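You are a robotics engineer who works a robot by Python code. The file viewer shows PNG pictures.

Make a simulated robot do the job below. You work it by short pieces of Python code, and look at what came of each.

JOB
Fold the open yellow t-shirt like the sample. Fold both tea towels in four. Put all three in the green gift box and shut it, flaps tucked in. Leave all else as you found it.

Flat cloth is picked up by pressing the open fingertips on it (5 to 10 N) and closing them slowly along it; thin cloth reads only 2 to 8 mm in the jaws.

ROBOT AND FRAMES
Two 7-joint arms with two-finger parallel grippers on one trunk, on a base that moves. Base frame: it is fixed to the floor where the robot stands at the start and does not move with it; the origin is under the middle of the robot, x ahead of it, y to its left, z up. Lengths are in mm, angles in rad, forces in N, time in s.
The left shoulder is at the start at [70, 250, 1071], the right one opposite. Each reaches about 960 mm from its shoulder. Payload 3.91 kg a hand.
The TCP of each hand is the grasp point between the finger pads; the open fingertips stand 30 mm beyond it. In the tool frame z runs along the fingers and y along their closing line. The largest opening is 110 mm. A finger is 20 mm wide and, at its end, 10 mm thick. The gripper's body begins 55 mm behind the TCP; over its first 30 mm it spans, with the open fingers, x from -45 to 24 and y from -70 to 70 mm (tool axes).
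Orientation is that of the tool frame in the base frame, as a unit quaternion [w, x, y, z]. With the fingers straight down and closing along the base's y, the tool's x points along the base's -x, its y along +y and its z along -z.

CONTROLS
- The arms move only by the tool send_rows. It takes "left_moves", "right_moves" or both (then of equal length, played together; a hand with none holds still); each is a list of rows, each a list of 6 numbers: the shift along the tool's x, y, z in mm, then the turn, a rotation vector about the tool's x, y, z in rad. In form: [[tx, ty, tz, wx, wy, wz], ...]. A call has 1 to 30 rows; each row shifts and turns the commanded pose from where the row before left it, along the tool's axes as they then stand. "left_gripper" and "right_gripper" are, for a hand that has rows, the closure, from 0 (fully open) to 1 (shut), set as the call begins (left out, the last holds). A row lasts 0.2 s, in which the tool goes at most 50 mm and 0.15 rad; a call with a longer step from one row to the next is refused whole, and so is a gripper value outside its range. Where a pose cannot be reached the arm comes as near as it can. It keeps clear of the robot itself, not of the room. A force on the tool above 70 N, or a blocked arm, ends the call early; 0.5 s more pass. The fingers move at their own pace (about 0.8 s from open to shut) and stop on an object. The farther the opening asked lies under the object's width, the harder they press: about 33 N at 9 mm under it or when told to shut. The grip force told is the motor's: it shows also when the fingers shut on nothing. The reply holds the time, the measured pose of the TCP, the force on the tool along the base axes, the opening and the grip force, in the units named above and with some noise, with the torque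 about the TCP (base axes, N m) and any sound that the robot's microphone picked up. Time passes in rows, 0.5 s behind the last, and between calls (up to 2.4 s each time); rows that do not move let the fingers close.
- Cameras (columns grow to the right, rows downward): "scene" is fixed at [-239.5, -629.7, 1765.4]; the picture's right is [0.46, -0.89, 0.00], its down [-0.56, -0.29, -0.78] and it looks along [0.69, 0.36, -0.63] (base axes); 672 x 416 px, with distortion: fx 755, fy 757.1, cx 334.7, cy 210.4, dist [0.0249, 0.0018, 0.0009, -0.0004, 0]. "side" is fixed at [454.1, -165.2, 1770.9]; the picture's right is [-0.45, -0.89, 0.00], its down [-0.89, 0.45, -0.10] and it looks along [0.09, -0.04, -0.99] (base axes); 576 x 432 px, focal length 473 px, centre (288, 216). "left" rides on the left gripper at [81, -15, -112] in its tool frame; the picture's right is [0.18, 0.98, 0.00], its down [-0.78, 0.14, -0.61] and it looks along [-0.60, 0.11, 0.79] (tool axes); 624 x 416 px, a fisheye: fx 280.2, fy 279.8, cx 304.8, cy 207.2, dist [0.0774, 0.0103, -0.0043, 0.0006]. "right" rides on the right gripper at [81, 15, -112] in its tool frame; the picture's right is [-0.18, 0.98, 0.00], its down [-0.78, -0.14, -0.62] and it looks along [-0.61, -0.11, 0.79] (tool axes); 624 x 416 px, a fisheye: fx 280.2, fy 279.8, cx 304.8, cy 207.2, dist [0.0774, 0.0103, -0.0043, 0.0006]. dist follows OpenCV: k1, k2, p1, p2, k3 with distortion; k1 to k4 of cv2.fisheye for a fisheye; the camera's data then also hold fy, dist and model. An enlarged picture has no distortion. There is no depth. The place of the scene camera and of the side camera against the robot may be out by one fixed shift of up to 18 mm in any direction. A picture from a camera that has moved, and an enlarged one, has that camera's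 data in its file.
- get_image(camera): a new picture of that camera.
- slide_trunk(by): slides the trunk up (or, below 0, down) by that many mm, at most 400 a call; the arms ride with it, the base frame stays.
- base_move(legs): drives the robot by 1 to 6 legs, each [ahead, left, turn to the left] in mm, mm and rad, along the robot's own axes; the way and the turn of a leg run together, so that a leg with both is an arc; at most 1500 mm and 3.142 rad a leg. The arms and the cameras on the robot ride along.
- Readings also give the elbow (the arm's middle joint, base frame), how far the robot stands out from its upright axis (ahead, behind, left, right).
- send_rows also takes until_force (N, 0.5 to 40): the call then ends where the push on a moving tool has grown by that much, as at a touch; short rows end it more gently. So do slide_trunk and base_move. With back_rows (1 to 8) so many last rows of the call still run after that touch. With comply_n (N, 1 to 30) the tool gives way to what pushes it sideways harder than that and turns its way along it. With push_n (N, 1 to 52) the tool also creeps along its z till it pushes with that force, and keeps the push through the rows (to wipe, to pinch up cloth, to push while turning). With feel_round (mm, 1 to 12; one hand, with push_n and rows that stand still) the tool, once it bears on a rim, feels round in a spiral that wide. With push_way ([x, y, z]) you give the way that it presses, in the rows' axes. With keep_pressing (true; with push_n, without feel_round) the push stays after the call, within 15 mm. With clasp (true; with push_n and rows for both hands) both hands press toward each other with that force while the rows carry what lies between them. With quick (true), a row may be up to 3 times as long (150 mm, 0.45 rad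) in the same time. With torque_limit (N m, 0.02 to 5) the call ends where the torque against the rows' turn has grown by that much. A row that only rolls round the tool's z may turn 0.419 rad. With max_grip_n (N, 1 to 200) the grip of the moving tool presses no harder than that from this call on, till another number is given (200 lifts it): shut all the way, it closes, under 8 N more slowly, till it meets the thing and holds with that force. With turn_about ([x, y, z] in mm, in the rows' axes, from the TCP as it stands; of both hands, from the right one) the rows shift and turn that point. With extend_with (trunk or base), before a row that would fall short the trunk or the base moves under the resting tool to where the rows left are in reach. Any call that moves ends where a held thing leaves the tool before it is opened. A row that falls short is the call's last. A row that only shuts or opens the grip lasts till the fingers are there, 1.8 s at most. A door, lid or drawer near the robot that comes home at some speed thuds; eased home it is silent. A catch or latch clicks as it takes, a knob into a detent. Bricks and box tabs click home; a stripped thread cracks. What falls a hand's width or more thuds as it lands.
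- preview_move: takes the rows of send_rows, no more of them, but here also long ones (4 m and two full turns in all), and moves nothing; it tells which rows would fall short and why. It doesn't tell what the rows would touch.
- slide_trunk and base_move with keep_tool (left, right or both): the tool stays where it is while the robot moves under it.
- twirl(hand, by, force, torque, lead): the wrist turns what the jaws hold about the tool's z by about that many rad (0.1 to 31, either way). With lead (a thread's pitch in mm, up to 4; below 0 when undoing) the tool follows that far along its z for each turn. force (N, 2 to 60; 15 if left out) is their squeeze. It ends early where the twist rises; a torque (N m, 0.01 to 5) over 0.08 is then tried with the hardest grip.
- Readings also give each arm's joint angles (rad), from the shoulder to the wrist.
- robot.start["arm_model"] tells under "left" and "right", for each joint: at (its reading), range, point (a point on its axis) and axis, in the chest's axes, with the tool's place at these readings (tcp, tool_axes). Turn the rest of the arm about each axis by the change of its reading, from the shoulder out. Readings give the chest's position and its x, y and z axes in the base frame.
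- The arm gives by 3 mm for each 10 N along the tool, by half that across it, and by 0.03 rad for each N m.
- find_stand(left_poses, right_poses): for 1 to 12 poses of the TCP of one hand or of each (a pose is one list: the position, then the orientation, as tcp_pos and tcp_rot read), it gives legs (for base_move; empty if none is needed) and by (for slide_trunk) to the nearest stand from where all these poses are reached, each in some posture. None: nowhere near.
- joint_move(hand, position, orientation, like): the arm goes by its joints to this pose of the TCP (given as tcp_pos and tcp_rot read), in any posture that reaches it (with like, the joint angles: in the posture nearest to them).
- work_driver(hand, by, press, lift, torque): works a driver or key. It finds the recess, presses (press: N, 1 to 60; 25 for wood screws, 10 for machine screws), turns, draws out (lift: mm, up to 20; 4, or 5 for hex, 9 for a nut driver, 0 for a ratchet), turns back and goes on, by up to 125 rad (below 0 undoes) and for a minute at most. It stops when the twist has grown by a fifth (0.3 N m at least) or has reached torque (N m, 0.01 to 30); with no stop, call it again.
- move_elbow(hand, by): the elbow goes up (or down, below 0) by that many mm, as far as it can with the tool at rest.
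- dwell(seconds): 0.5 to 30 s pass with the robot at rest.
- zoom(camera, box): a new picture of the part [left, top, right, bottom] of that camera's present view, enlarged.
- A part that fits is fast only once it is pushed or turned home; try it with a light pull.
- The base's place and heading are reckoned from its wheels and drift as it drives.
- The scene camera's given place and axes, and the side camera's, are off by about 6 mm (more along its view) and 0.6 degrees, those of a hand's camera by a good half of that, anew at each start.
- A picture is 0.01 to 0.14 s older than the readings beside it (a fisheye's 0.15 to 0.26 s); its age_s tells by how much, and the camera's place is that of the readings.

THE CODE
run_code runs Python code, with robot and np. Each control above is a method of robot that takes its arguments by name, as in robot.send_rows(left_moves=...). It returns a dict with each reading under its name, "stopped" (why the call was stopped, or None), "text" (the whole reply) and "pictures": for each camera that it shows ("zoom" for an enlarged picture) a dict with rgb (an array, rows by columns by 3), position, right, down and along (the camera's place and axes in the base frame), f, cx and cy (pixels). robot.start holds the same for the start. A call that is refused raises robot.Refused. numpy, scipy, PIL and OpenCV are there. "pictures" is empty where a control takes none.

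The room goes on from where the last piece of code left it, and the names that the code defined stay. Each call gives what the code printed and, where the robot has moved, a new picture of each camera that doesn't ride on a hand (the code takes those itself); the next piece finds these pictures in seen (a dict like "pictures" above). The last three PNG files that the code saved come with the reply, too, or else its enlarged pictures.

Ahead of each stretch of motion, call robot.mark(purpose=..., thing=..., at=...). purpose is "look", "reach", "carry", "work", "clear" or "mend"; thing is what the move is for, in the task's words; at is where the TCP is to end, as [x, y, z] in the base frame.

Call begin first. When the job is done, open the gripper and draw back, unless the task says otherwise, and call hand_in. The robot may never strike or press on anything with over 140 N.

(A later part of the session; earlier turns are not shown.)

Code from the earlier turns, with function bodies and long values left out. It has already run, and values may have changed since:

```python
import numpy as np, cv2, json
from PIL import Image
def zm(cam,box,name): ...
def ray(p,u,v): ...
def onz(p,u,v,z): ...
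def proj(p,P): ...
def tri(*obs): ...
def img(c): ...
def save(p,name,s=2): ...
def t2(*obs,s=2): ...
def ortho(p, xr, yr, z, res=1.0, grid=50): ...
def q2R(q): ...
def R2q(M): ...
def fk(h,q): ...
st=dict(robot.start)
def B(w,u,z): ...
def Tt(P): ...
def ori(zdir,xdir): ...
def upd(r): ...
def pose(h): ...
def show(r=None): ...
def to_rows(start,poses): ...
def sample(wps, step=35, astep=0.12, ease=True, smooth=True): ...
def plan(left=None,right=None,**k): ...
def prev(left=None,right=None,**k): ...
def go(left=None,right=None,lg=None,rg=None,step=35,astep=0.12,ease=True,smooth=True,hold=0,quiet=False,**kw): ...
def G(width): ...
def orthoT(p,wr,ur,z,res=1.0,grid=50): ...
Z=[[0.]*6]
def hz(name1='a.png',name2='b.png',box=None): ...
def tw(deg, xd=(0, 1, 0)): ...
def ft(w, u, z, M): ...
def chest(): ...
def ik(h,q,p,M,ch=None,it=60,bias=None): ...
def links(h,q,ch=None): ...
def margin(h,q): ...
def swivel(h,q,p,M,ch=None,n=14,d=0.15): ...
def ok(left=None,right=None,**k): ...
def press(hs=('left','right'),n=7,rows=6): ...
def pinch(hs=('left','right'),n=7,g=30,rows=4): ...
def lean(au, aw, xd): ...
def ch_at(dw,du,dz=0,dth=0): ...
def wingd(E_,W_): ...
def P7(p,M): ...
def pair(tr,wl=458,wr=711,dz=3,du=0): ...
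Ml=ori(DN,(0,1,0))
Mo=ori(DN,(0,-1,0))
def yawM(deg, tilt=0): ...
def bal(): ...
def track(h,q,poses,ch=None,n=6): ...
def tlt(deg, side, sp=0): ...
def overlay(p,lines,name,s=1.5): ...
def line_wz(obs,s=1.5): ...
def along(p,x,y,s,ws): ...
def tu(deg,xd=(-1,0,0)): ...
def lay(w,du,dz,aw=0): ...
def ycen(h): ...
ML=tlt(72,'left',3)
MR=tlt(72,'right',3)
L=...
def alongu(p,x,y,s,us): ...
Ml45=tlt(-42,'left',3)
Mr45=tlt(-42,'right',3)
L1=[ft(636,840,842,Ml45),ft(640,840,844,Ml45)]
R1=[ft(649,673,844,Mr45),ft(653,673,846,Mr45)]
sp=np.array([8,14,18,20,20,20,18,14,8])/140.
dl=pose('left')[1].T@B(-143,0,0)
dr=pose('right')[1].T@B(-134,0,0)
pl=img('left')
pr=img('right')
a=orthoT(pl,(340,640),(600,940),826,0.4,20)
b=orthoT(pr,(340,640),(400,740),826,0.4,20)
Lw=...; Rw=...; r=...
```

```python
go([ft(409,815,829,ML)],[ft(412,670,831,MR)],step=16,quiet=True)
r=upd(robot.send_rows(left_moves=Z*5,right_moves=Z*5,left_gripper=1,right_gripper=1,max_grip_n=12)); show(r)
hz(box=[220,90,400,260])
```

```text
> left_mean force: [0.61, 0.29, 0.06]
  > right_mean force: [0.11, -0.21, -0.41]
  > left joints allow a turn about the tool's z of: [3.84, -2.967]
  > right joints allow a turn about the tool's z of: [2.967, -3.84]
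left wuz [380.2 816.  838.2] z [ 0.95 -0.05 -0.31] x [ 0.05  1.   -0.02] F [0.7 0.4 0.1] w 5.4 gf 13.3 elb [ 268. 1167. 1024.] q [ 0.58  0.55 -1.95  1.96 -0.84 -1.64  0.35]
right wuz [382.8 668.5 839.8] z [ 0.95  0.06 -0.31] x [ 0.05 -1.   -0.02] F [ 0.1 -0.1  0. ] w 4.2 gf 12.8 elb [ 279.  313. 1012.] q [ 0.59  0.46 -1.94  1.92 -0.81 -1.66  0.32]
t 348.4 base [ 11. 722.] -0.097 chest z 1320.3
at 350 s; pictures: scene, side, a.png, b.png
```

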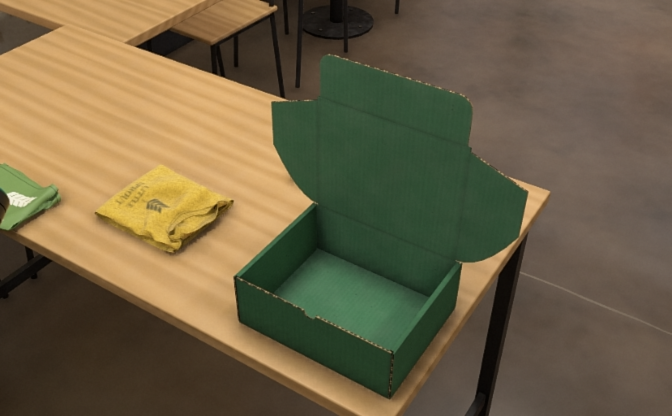

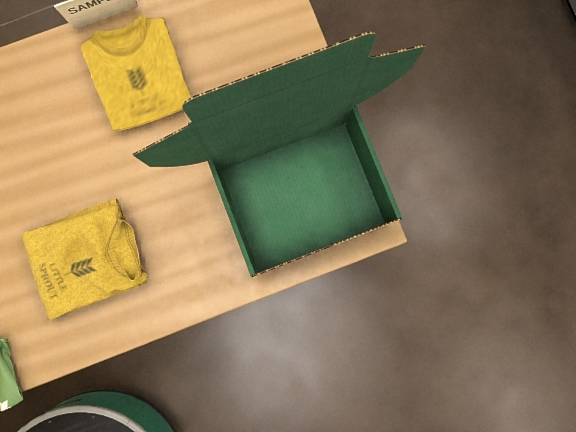

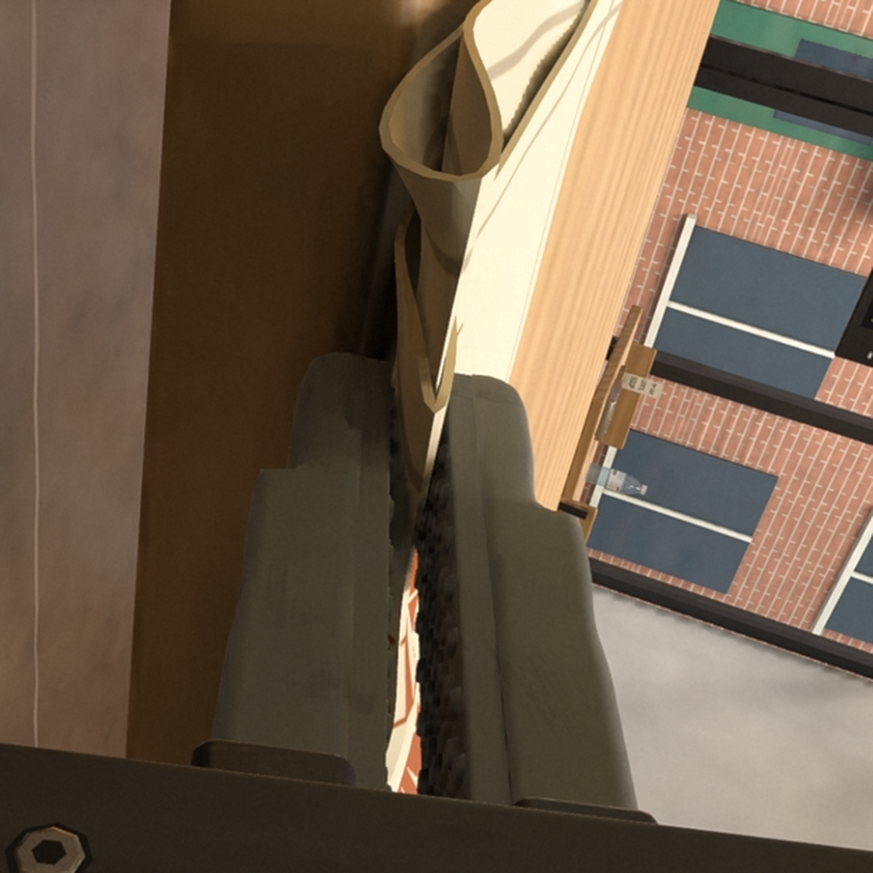

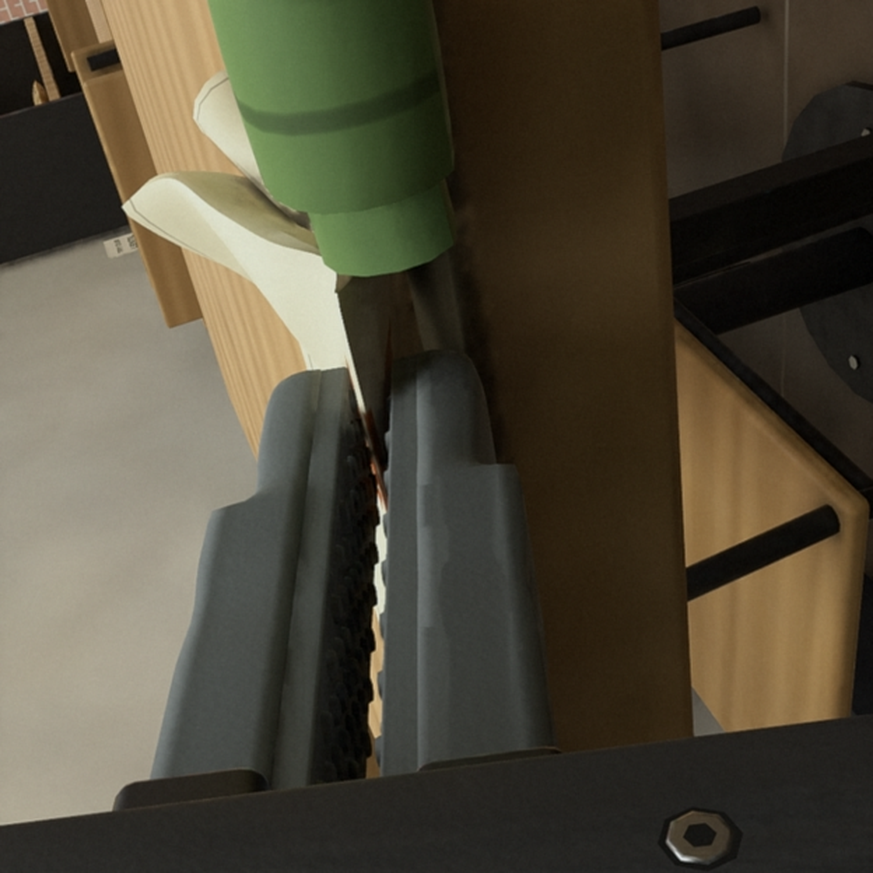

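```python
def two(w,uc,z,t,sp=145,dw=0,dz=0): return ft(w,uc+sp/2,z,tlt(t,'left',3)),ft(w+dw,uc-sp/2,z+dz,tlt(t,'right',3))
W=[two(418,750,875,60,144,3,1),two(440,752,960,40,144,3),two(450,740,1075,25,144,3)]
Lw=[a for a,b in W]; Rw=[b for a,b in W]
if ok(Lw,Rw,step=35):
    robot.mark(purpose='carry',thing='white tea towel into the gift box',at=list(B(520,-130,880)))
    r=go(Lw,Rw,step=35)
    hz(box=[150,20,470,280])
```

```text
10 rows: every row is in reach
  > left joints allow a turn about the tool's z of: [3.84, -3.142]
  > right joints allow a turn about the tool's z of: [2.967, -4.014]
left wuz [ 437.   814.6 1102.8] z [ 0.42 -0.06 -0.91] x [ 0.03  1.   -0.05] F [ 0.4  0.  -0.1] w 5.0 gf 12.6 elb [ 397. 1184. 1190.] q [ 1.17  0.6  -1.33  2.42  0.89 -1.81  0.05]
right wuz [ 439.2  666.  1103.5] z [ 0.42  0.05 -0.9 ] x [ 0.02 -1.   -0.05] F [ 0.2 -0.1 -0.6] w 4.0 gf 12.8 elb [ 407.  310. 1155.] q [ 1.09  0.47 -1.26  2.36  0.83 -1.92  0.03]
t 353.1 base [ 11. 722.] -0.097 chest z 1319.5
at 355 s; pictures: scene, side, a.png, b.png
```

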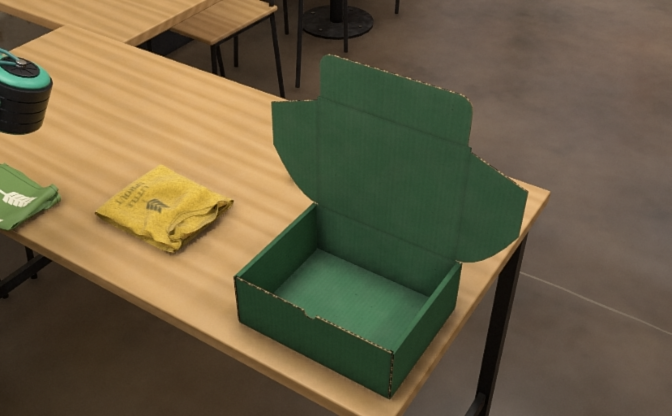

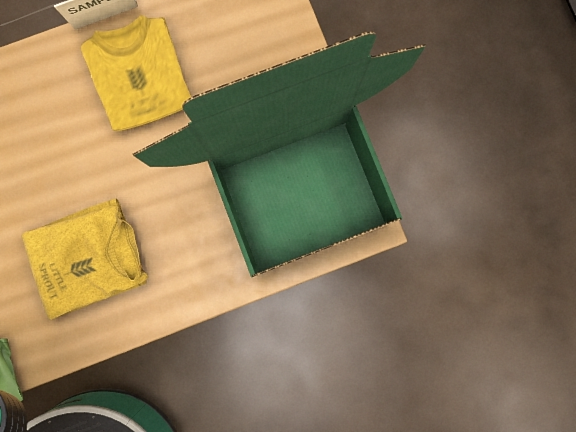

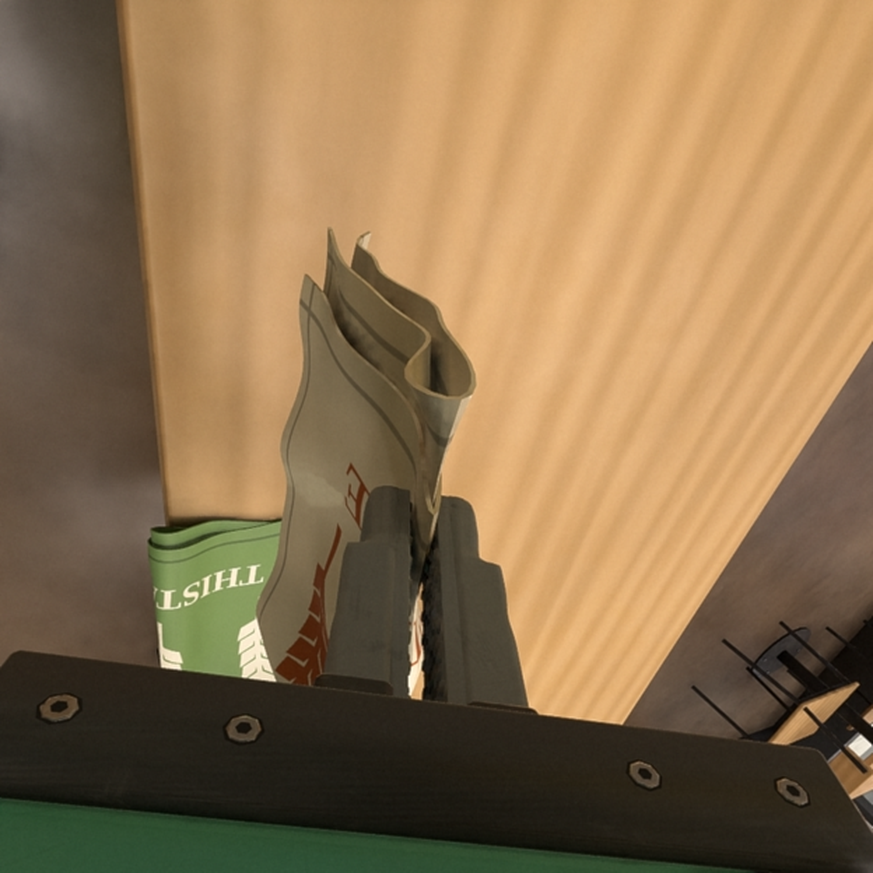

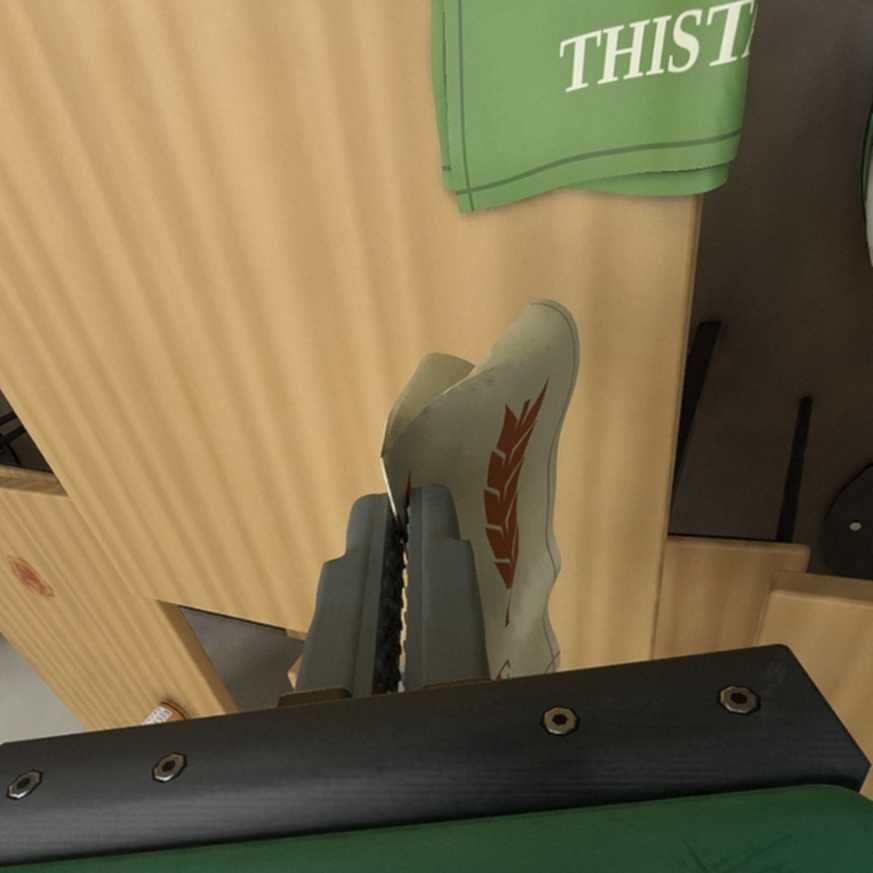

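```python
r=upd(robot.base_move(legs=[[92,-950,0.003]])); show(r)
pl=img('left'); pr=img('right')
Image.fromarray(np.vstack([np.array(Image.fromarray(pl['rgb']).resize((1248,832),Image.LANCZOS)),np.array(Image.fromarray(pr['rgb']).resize((1248,832),Image.LANCZOS))])).save('c.png')
a=orthoT(pl,(400,760),(-400,20),922,0.45,20); b=orthoT(pr,(400,760),(-400,20),922,0.45,20)
save(a,'a.png',1.0) if not isinstance(a,Image.Image) else a.save('a.png')
save(b,'b.png',1.0) if not isinstance(b,Image.Image) else b.save('b.png')
```

```text
left wuz [ 524.5  -99.6 1102.8] z [ 0.42 -0.06 -0.9 ] x [ 0.03  1.   -0.05] F [ 0.3 -0.1 -0.2] w 5.0 gf 12.8 elb [ 485.  269. 1190.] q [ 1.17  0.6  -1.33  2.41  0.89 -1.81  0.05]
right wuz [ 526.9 -247.3 1103. ] z [ 0.43  0.05 -0.9 ] x [ 0.02 -1.   -0.05] F [-0.2 -0.  -0.4] w 4.0 gf 13.0 elb [ 493. -604. 1156.] q [ 1.09  0.47 -1.27  2.36  0.83 -1.92  0.03]
t 360.3 base [ 102. -190.] -0.098 chest z 1319.7
at 361 s; pictures: scene, side, c.png, a.png, b.png
```

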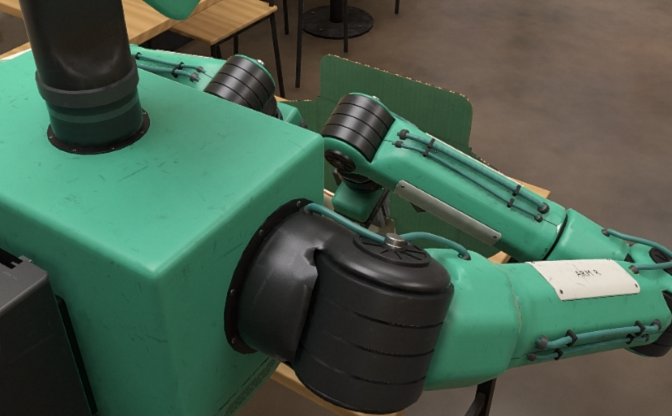

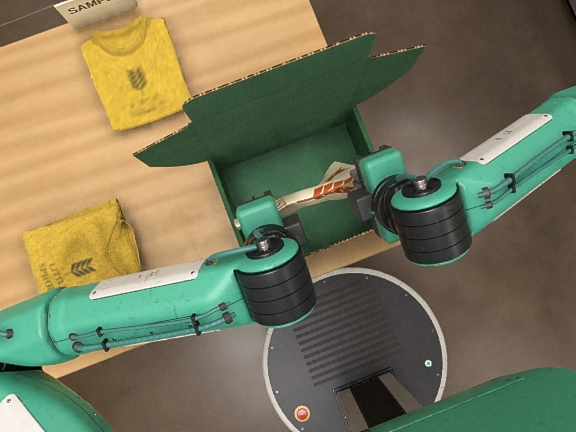

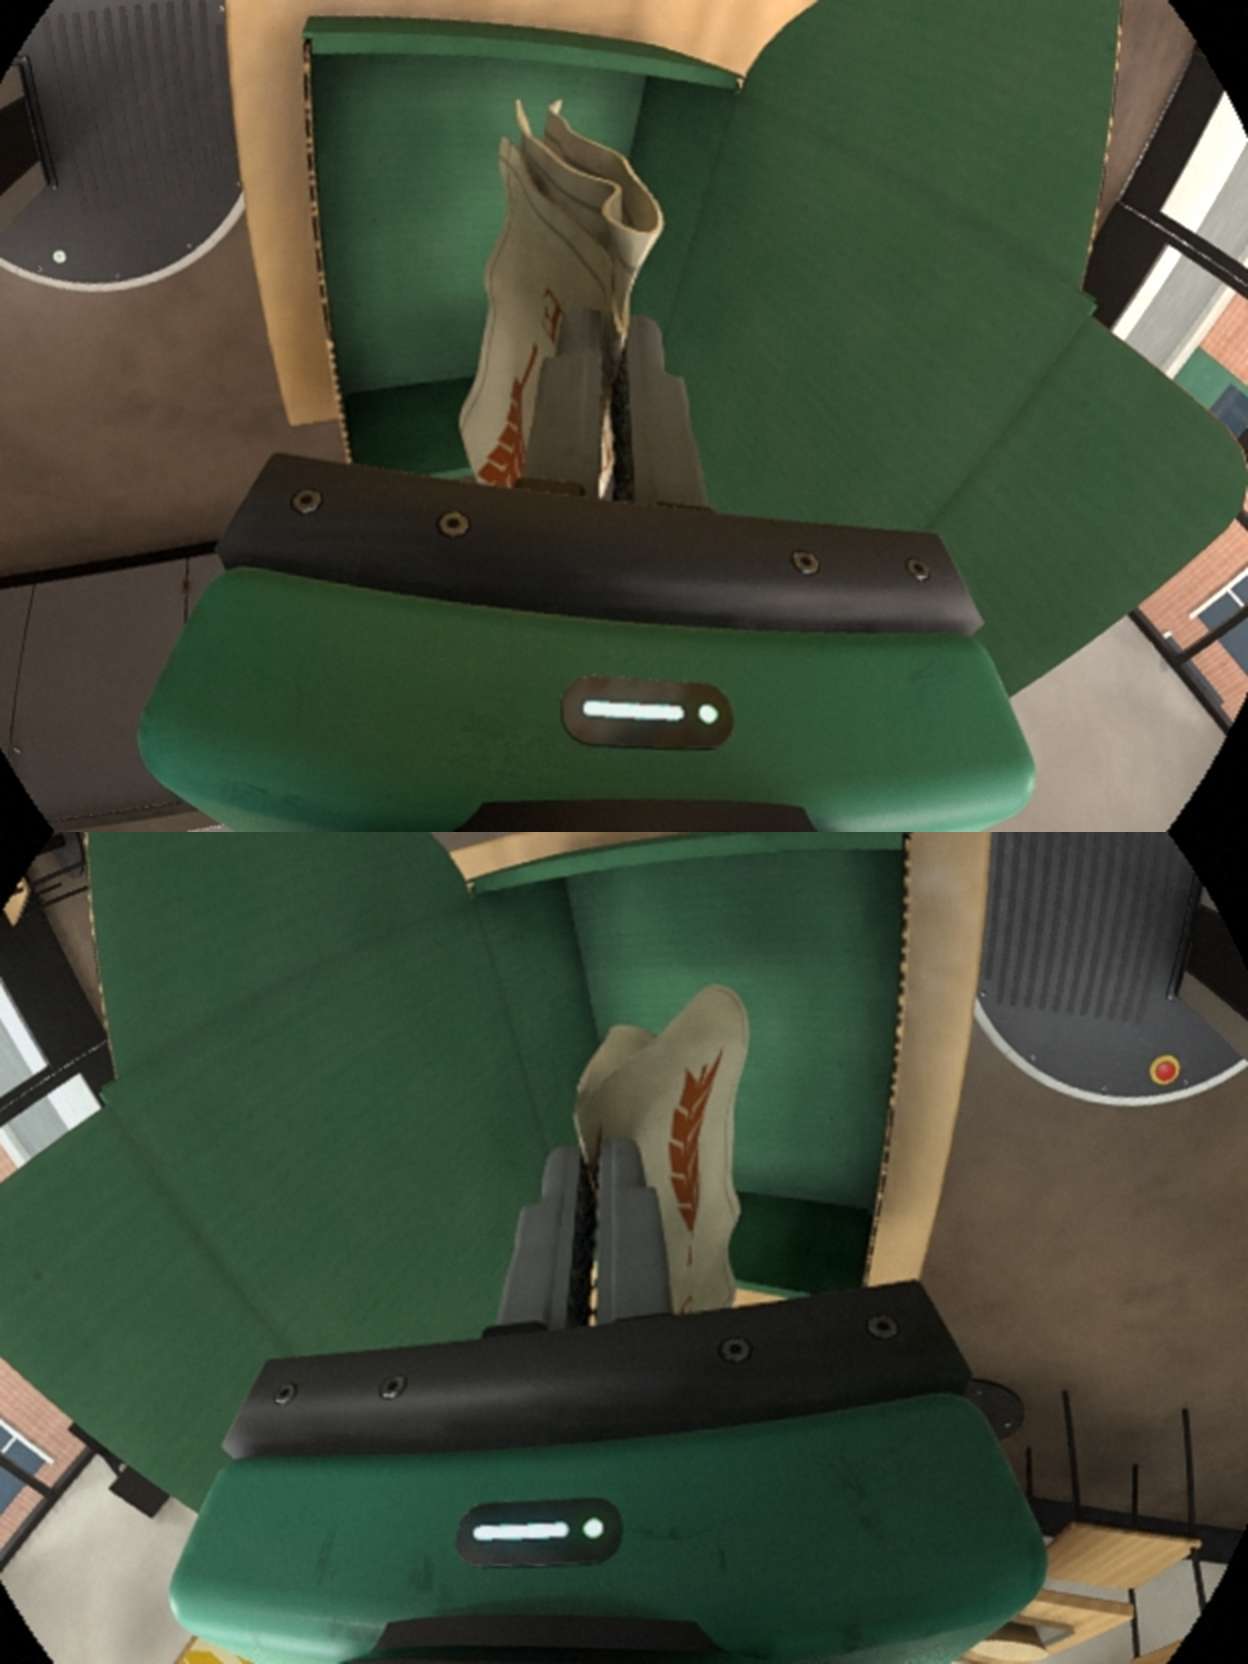

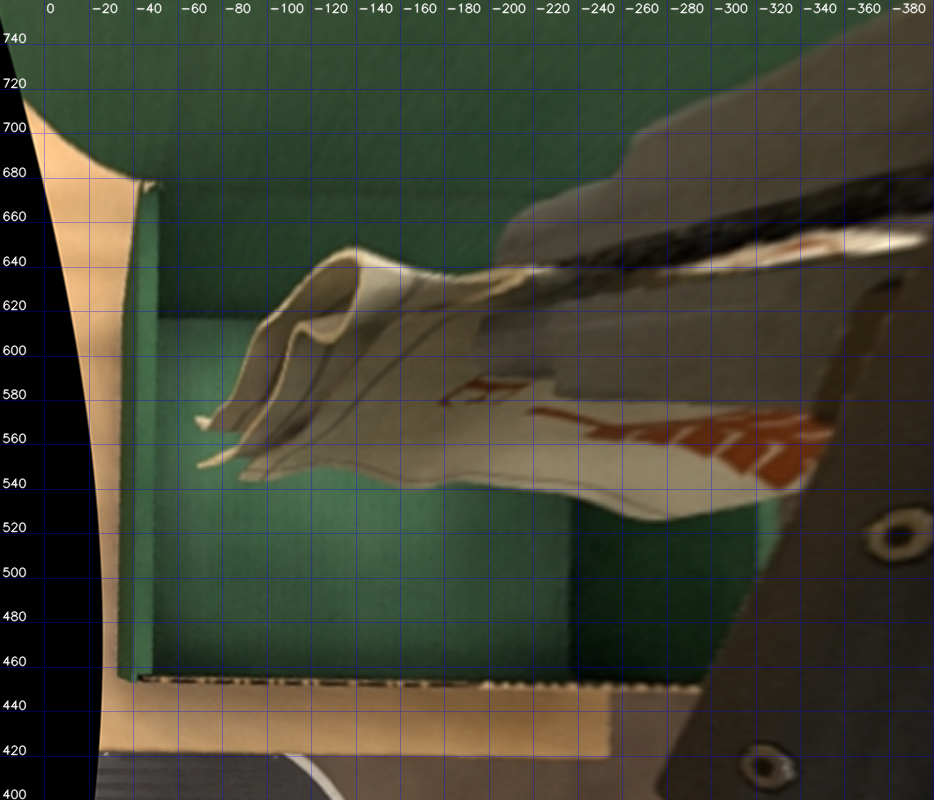

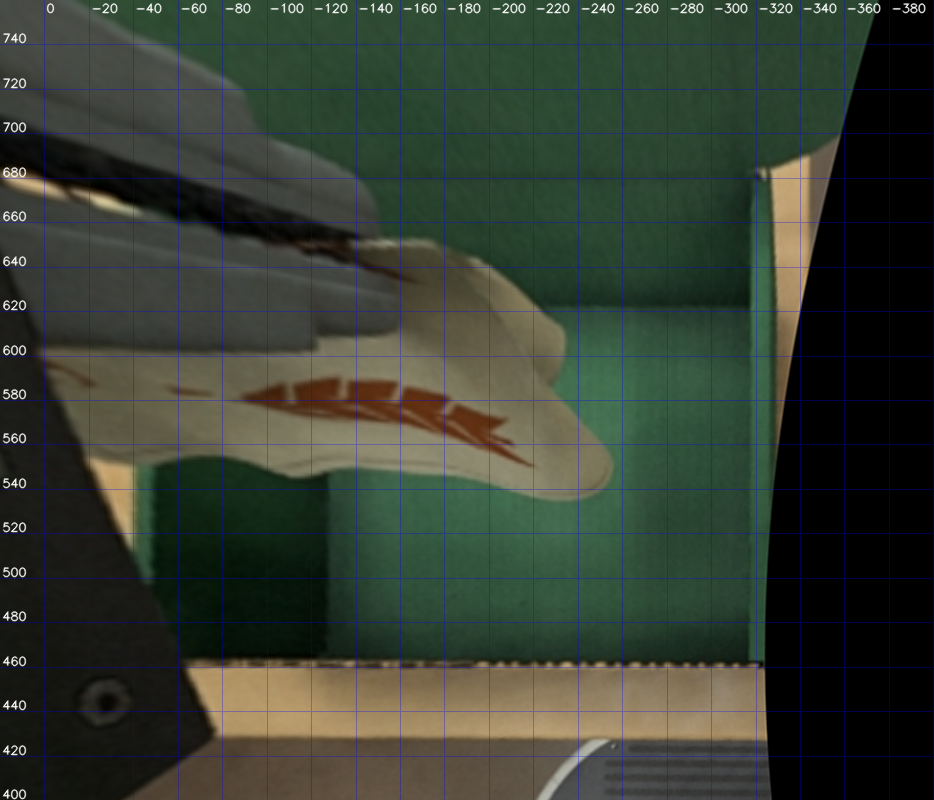

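```python
p0,M0=pose('left')
for x,y in((275,455),(937,535),(218,548),(982,623),(140,735),(1035,775)):
    o,d=ray(pl,x/2,y/2); o=M0.T@(o-p0); d=M0.T@d; print((x,y),[(o+d*(z-o[2])/d[2]).round() for z in(-55,-70,-85)])
uc=-195
W=[two(600,uc+6,1020,28,144),two(636,uc,962,30,144),two(618,uc,928,30,144),two(580,uc,893,25,144),two(543,uc,868,15,144),two(517,uc,856,6,144)]
Lw=[a for a,b in W]; Rw=[b for a,b in W]
if ok(Lw,Rw,step=24):
    r=go(Lw,Rw,step=24)
    hz(box=[150,20,470,280])
```

```text
(275, 455) [array([ 19., -56., -55.]), array([ 35., -45., -70.]), array([ 51., -35., -85.])]
(937, 535) [array([ 19.,  55., -55.]), array([ 35.,  37., -70.]), array([ 51.,  18., -85.])]
(218, 548) [array([-10., -76., -55.]), array([ 13., -60., -70.]), array([ 37., -44., -85.])]
(982, 623) [array([ -9.,  89., -55.]), array([ 14.,  62., -70.]), array([ 37.,  35., -85.])]
(140, 735) [array([-186., -185.,  -55.]), array([-117., -141.,  -70.]), array([-47., -96., -85.])]
(1035, 775) [array([-165.,  261.,  -55.]), array([-101.,  189.,  -70.]), array([-37., 117., -85.])]
14 rows: every row is in reach
  > left joints allow a turn about the tool's z of: [3.491, -4.189]
  > right joints allow a turn about the tool's z of: [4.189, -3.491]
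left wuz [ 513.3 -122.4  886. ] z [ 0.1  -0.05 -0.99] x [ 0.    1.   -0.05] F [ 0.6 -0.  -0.1] w 5.0 gf 12.2 elb [ 438.  254. 1097.] q [ 0.87  0.56 -1.52  2.04  0.8  -1.48 -0.09]
right wuz [ 513.6 -269.3  886.5] z [ 0.11  0.06 -0.99] x [ 0.   -1.   -0.06] F [ 0.3 -0.2  0. ] w 3.9 gf 12.6 elb [ 421. -644. 1087.] q [ 0.82  0.58 -1.46  2.05  0.78 -1.51 -0.14]
t 364.7 base [ 102. -190.] -0.098 chest z 1319.7
at 365 s; pictures: scene, side, a.png, b.png
```

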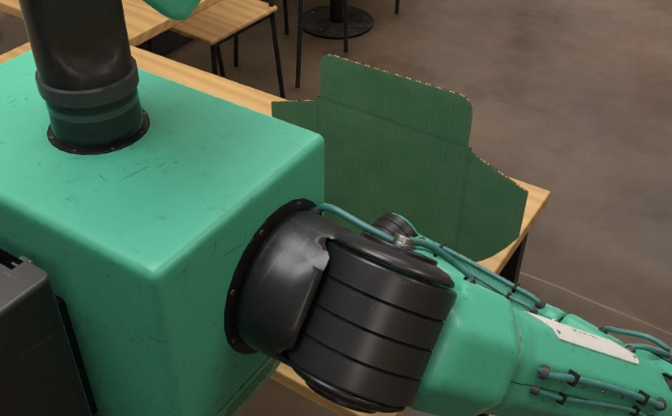

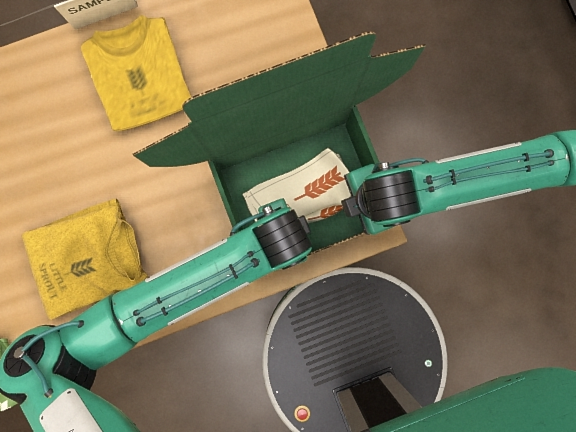

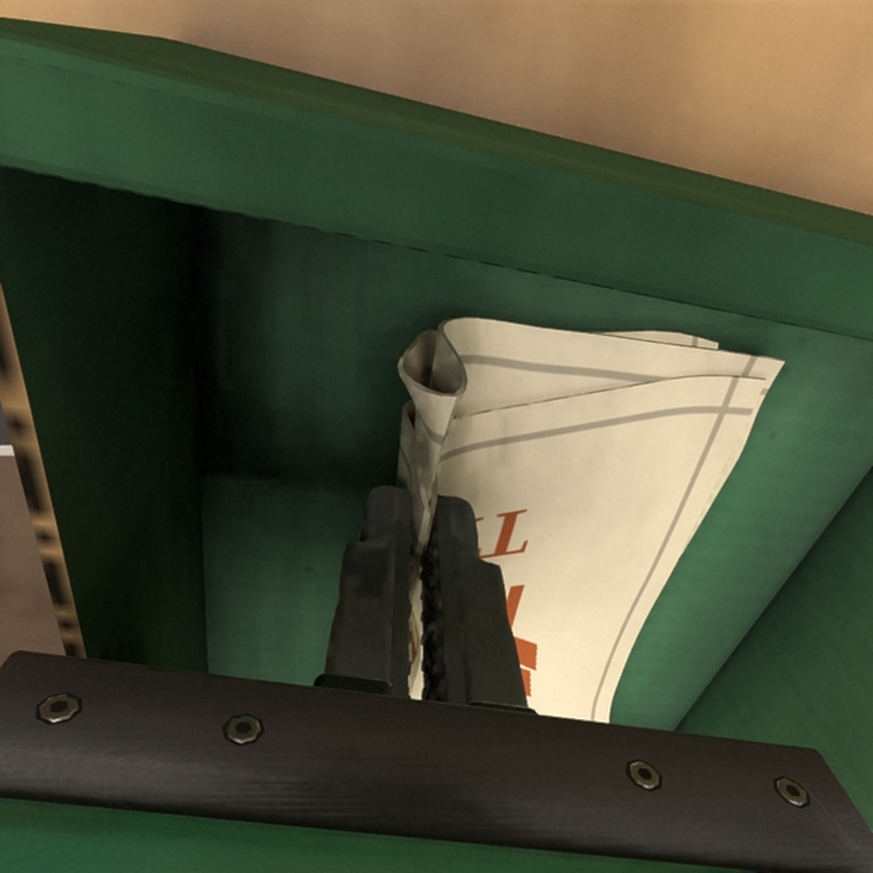

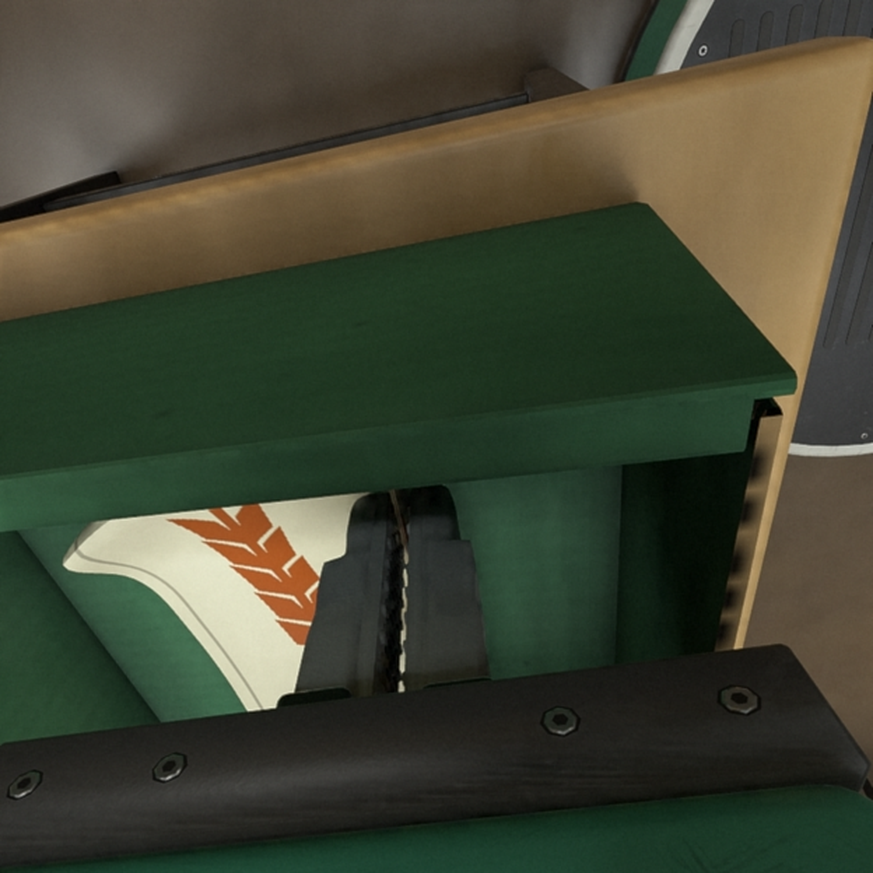

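```python
robot.mark(purpose='clear',thing='white tea towel',at=list(B(440,-120,1030)))
W=[two(513,uc,855,5,144),two(503,uc,856,3,144)]
go([a for a,b in W],[b for a,b in W],lg=G(34),rg=G(34),step=4,quiet=True)
W=[two(499,uc,880,2,144),two(497,uc,940,3,146),two(470,uc,985,20,150)]
r=go([a for a,b in W],[b for a,b in W],step=25)
pl=img('left'); pr=img('right')
a=orthoT(pl,(400,760),(-400,20),828,0.45,20); save(a,'a.png',1.0) if not isinstance(a,Image.Image) else a.save('a.png')
hz('b.png','c.png',box=[150,0,470,280])
```

```text
> left joints allow a turn about the tool's z of: [4.189, -3.142]
  > right joints allow a turn about the tool's z of: [3.142, -4.189]
left wuz [ 460.6 -118.6 1013.2] z [ 0.34 -0.05 -0.94] x [ 0.02  1.   -0.05] F [0.3 0.3 0.1] w 33.9 gf 0.1 elb [ 467.  249. 1130.] q [ 1.    0.55 -1.52  2.43  0.7  -1.79  0.17]
right wuz [ 460.  -272.1 1013.3] z [ 0.34  0.05 -0.94] x [ 0.02 -1.   -0.05] F [ 0.1 -0.2 -0.5] w 33.9 gf 0.0 elb [ 448. -641. 1117.] q [ 0.94  0.57 -1.46  2.44  0.67 -1.81  0.11]
t 368.0 base [ 102. -190.] -0.098 chest z 1319.3
at 368 s; pictures: scene, side, a.png, b.png, c.png
```

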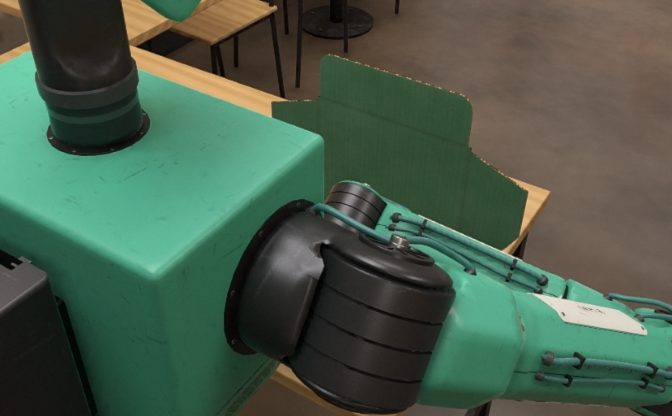

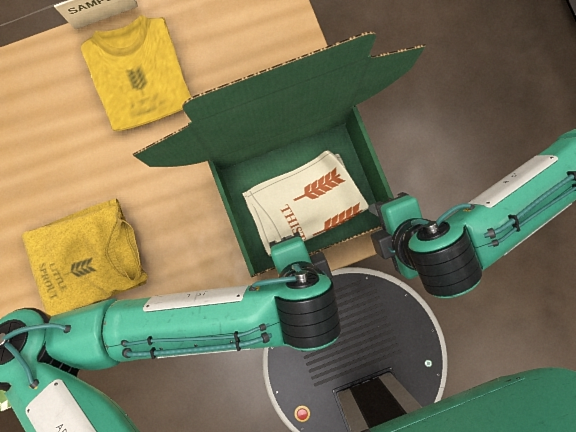

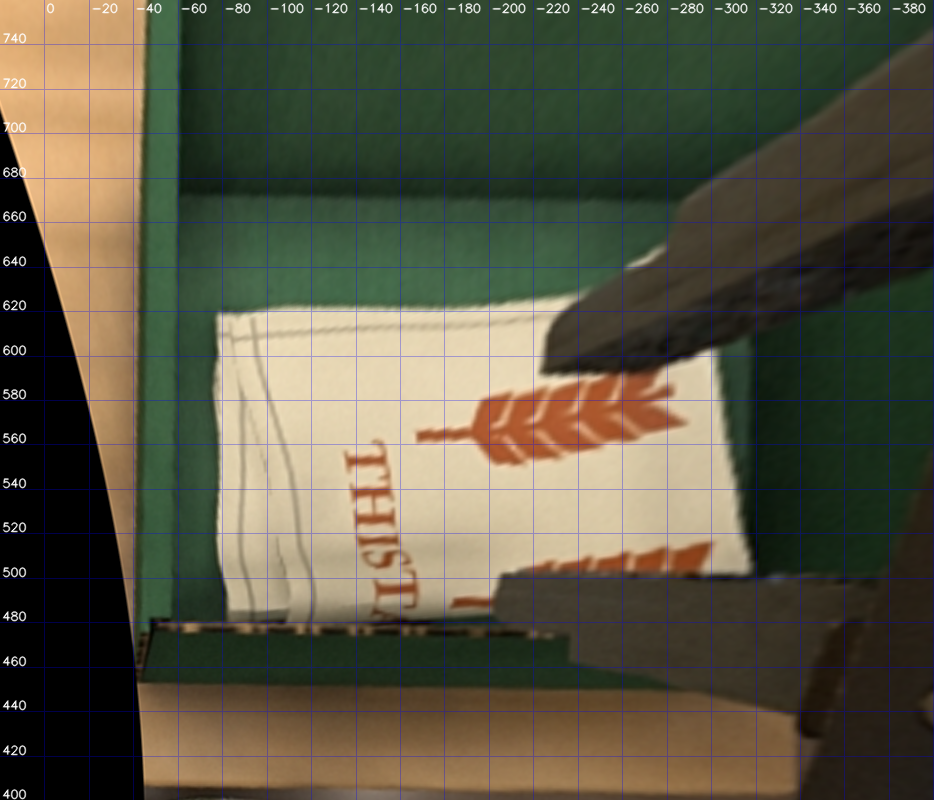

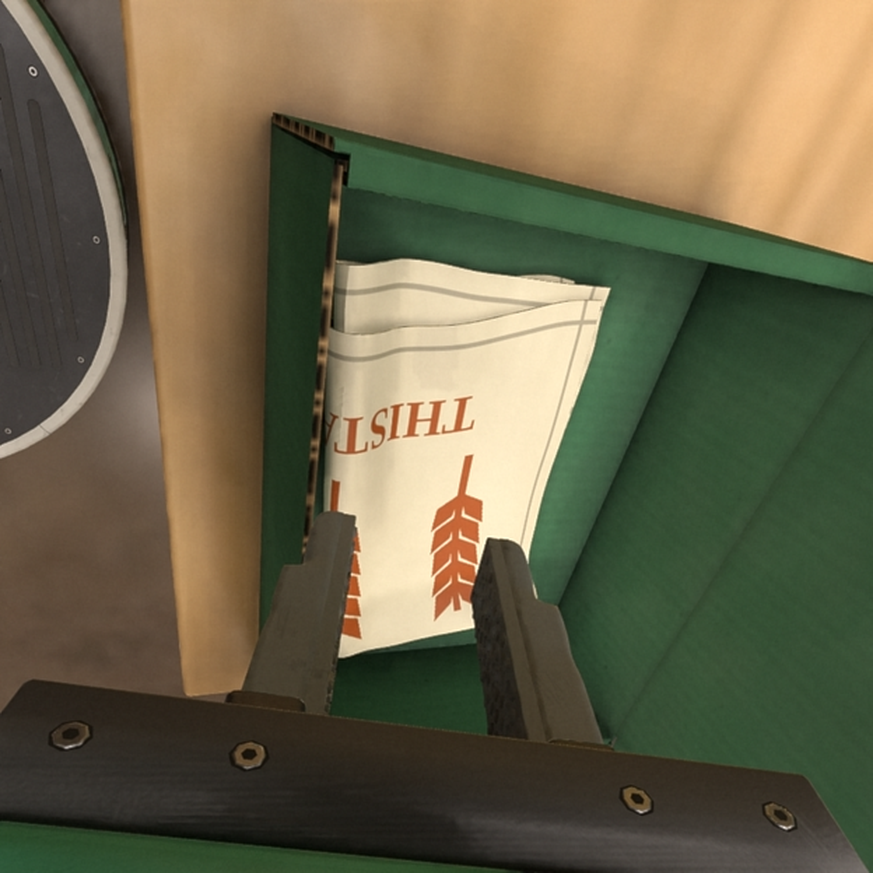

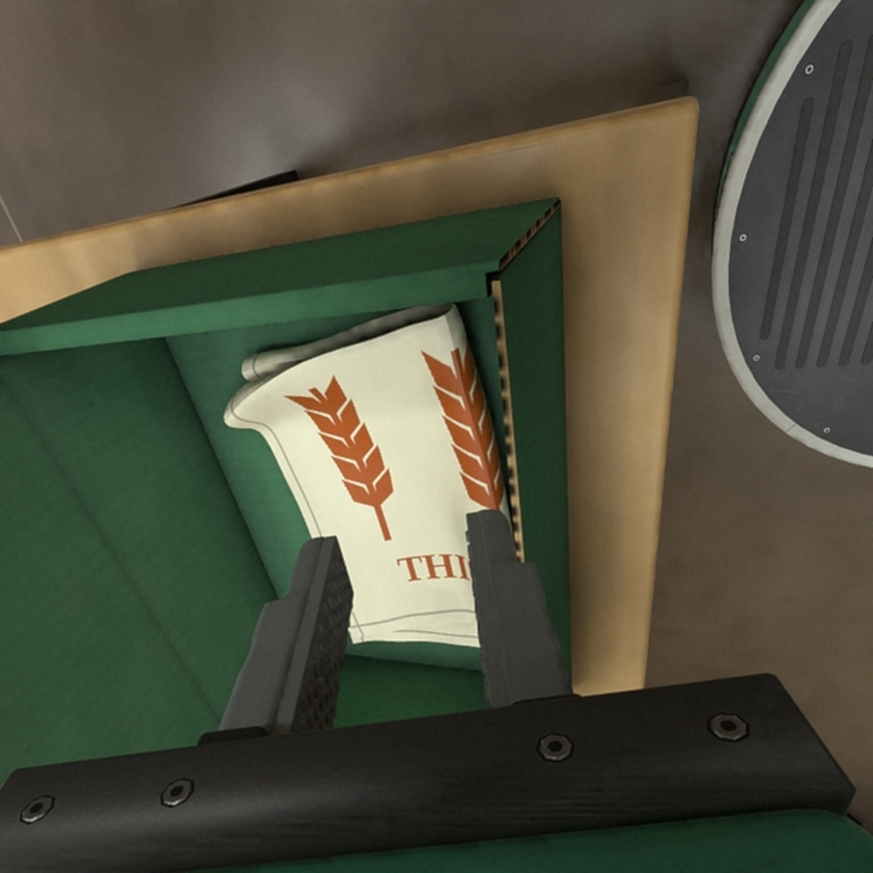

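```python
robot.mark(purpose='reach',thing='green tea towel, folded',at=list(B(384,610,835)))
r=upd(robot.base_move(legs=[[-94,755,0.002]])); show(r)
pl=img('left'); pr=img('right')
a=orthoT(pl,(340,640),(400,740),826,0.4,20); b=orthoT(pr,(340,640),(400,740),826,0.4,20)
save(a,'a.png',1.1) if not isinstance(a,Image.Image) else a.save('a.png')
save(b,'b.png',1.1) if not isinstance(b,Image.Image) else b.save('b.png')
```

```text
left wuz [ 379.1  620.1 1013.2] z [ 0.34 -0.05 -0.94] x [ 0.01  1.   -0.05] F [ 0.4 -0.1 -0.1] w 33.9 gf 0.0 elb [ 383.  988. 1130.] q [ 1.    0.55 -1.52  2.43  0.7  -1.79  0.17]
right wuz [ 380.6  466.7 1013.4] z [ 0.34  0.06 -0.94] x [ 0.02 -1.   -0.05] F [ 0.2  0.  -0.1] w 33.9 gf 0.0 elb [ 372.   99. 1117.] q [ 0.94  0.57 -1.46  2.44  0.67 -1.81  0.11]
t 372.3 base [ 15. 549.] -0.093 chest z 1319.2
at 372 s; pictures: scene, side, a.png, b.png
```

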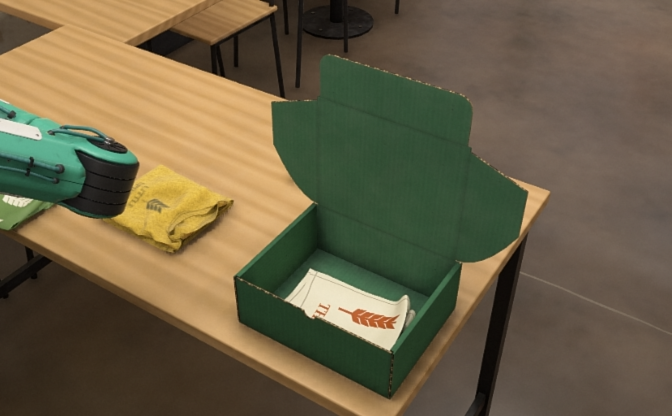

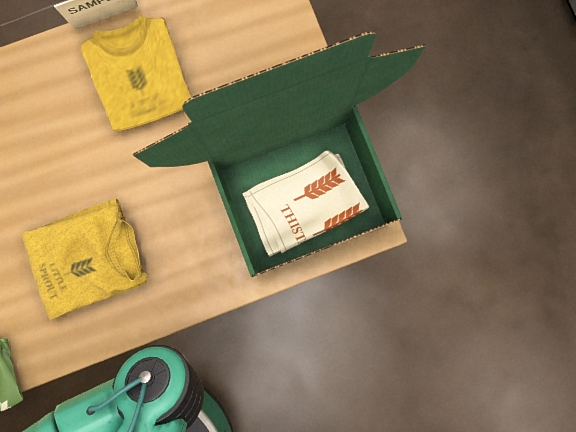

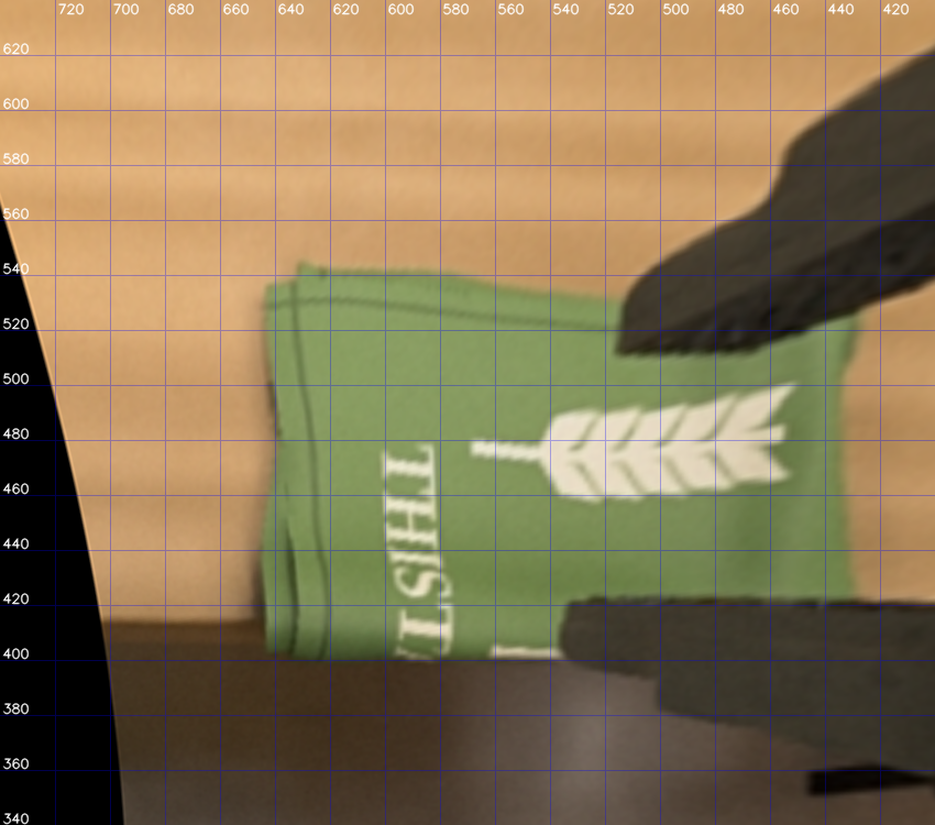

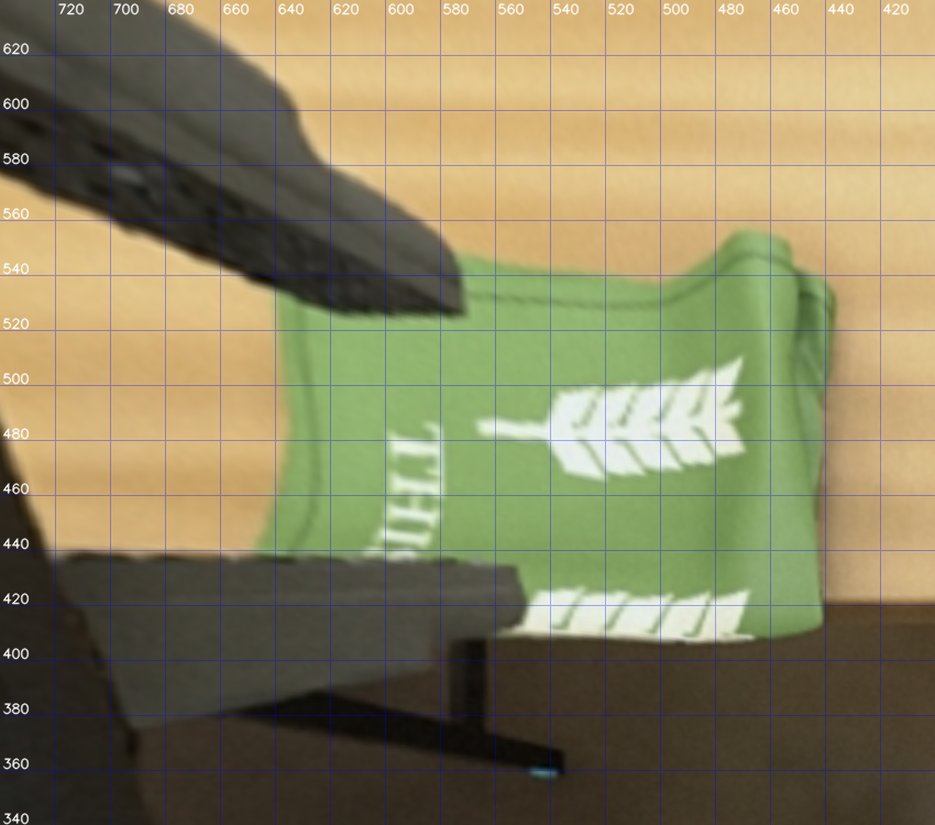

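```python
Lw=[ft(372,616,900,tlt(48,'left',3)),ft(368,614,850,tlt(64,'left',3)),ft(380,614,829,ML)]
Rw=[ft(372,463,900,tlt(48,'right',3)),ft(368,461,850,tlt(64,'right',3)),ft(380,461,831,MR)]
if ok(Lw,Rw,step=32,astep=0.14):
    go(Lw,Rw,lg=G(55),rg=G(55),step=32,astep=0.14)
    us=range(400,700,20)
    L=[([(419,u,817) for u in us],(255,0,0),lambda x:str(x[1])),([(419,u,790) for u in us],(0,0,255),lambda x:str(x[1]))]
    zl=robot.zoom(camera='left',box=[200,60,420,270])['pictures']['zoom']; zr=robot.zoom(camera='right',box=[210,70,410,270])['pictures']['zoom']
    overlay(zl,L,'a.png'); overlay(zr,L,'b.png')
```

```text
8 rows: every row is in reach
  > left joints allow a turn about the tool's z of: [3.665, -2.967]
  > right joints allow a turn about the tool's z of: [2.967, -3.665]
left wuz [351.6 616.  838.1] z [ 0.95 -0.05 -0.31] x [ 0.05  1.   -0.02] F [0.4 0.7 0.3] w 54.9 gf 0.1 elb [ 276.  963. 1008.] q [ 0.57  0.47 -2.02  1.96 -0.86 -1.74  0.35]
right wuz [351.2 459.7 840.3] z [ 0.95  0.05 -0.31] x [ 0.05 -1.   -0.01] F [ 0.3  0.  -0.1] w 54.9 gf 0.0 elb [ 277.  114. 1016.] q [ 0.58  0.52 -2.02  1.99 -0.87 -1.74  0.36]
t 374.3 base [ 15. 549.] -0.093 chest z 1319.1
at 374 s; pictures: scene, side, a.png, b.png
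```

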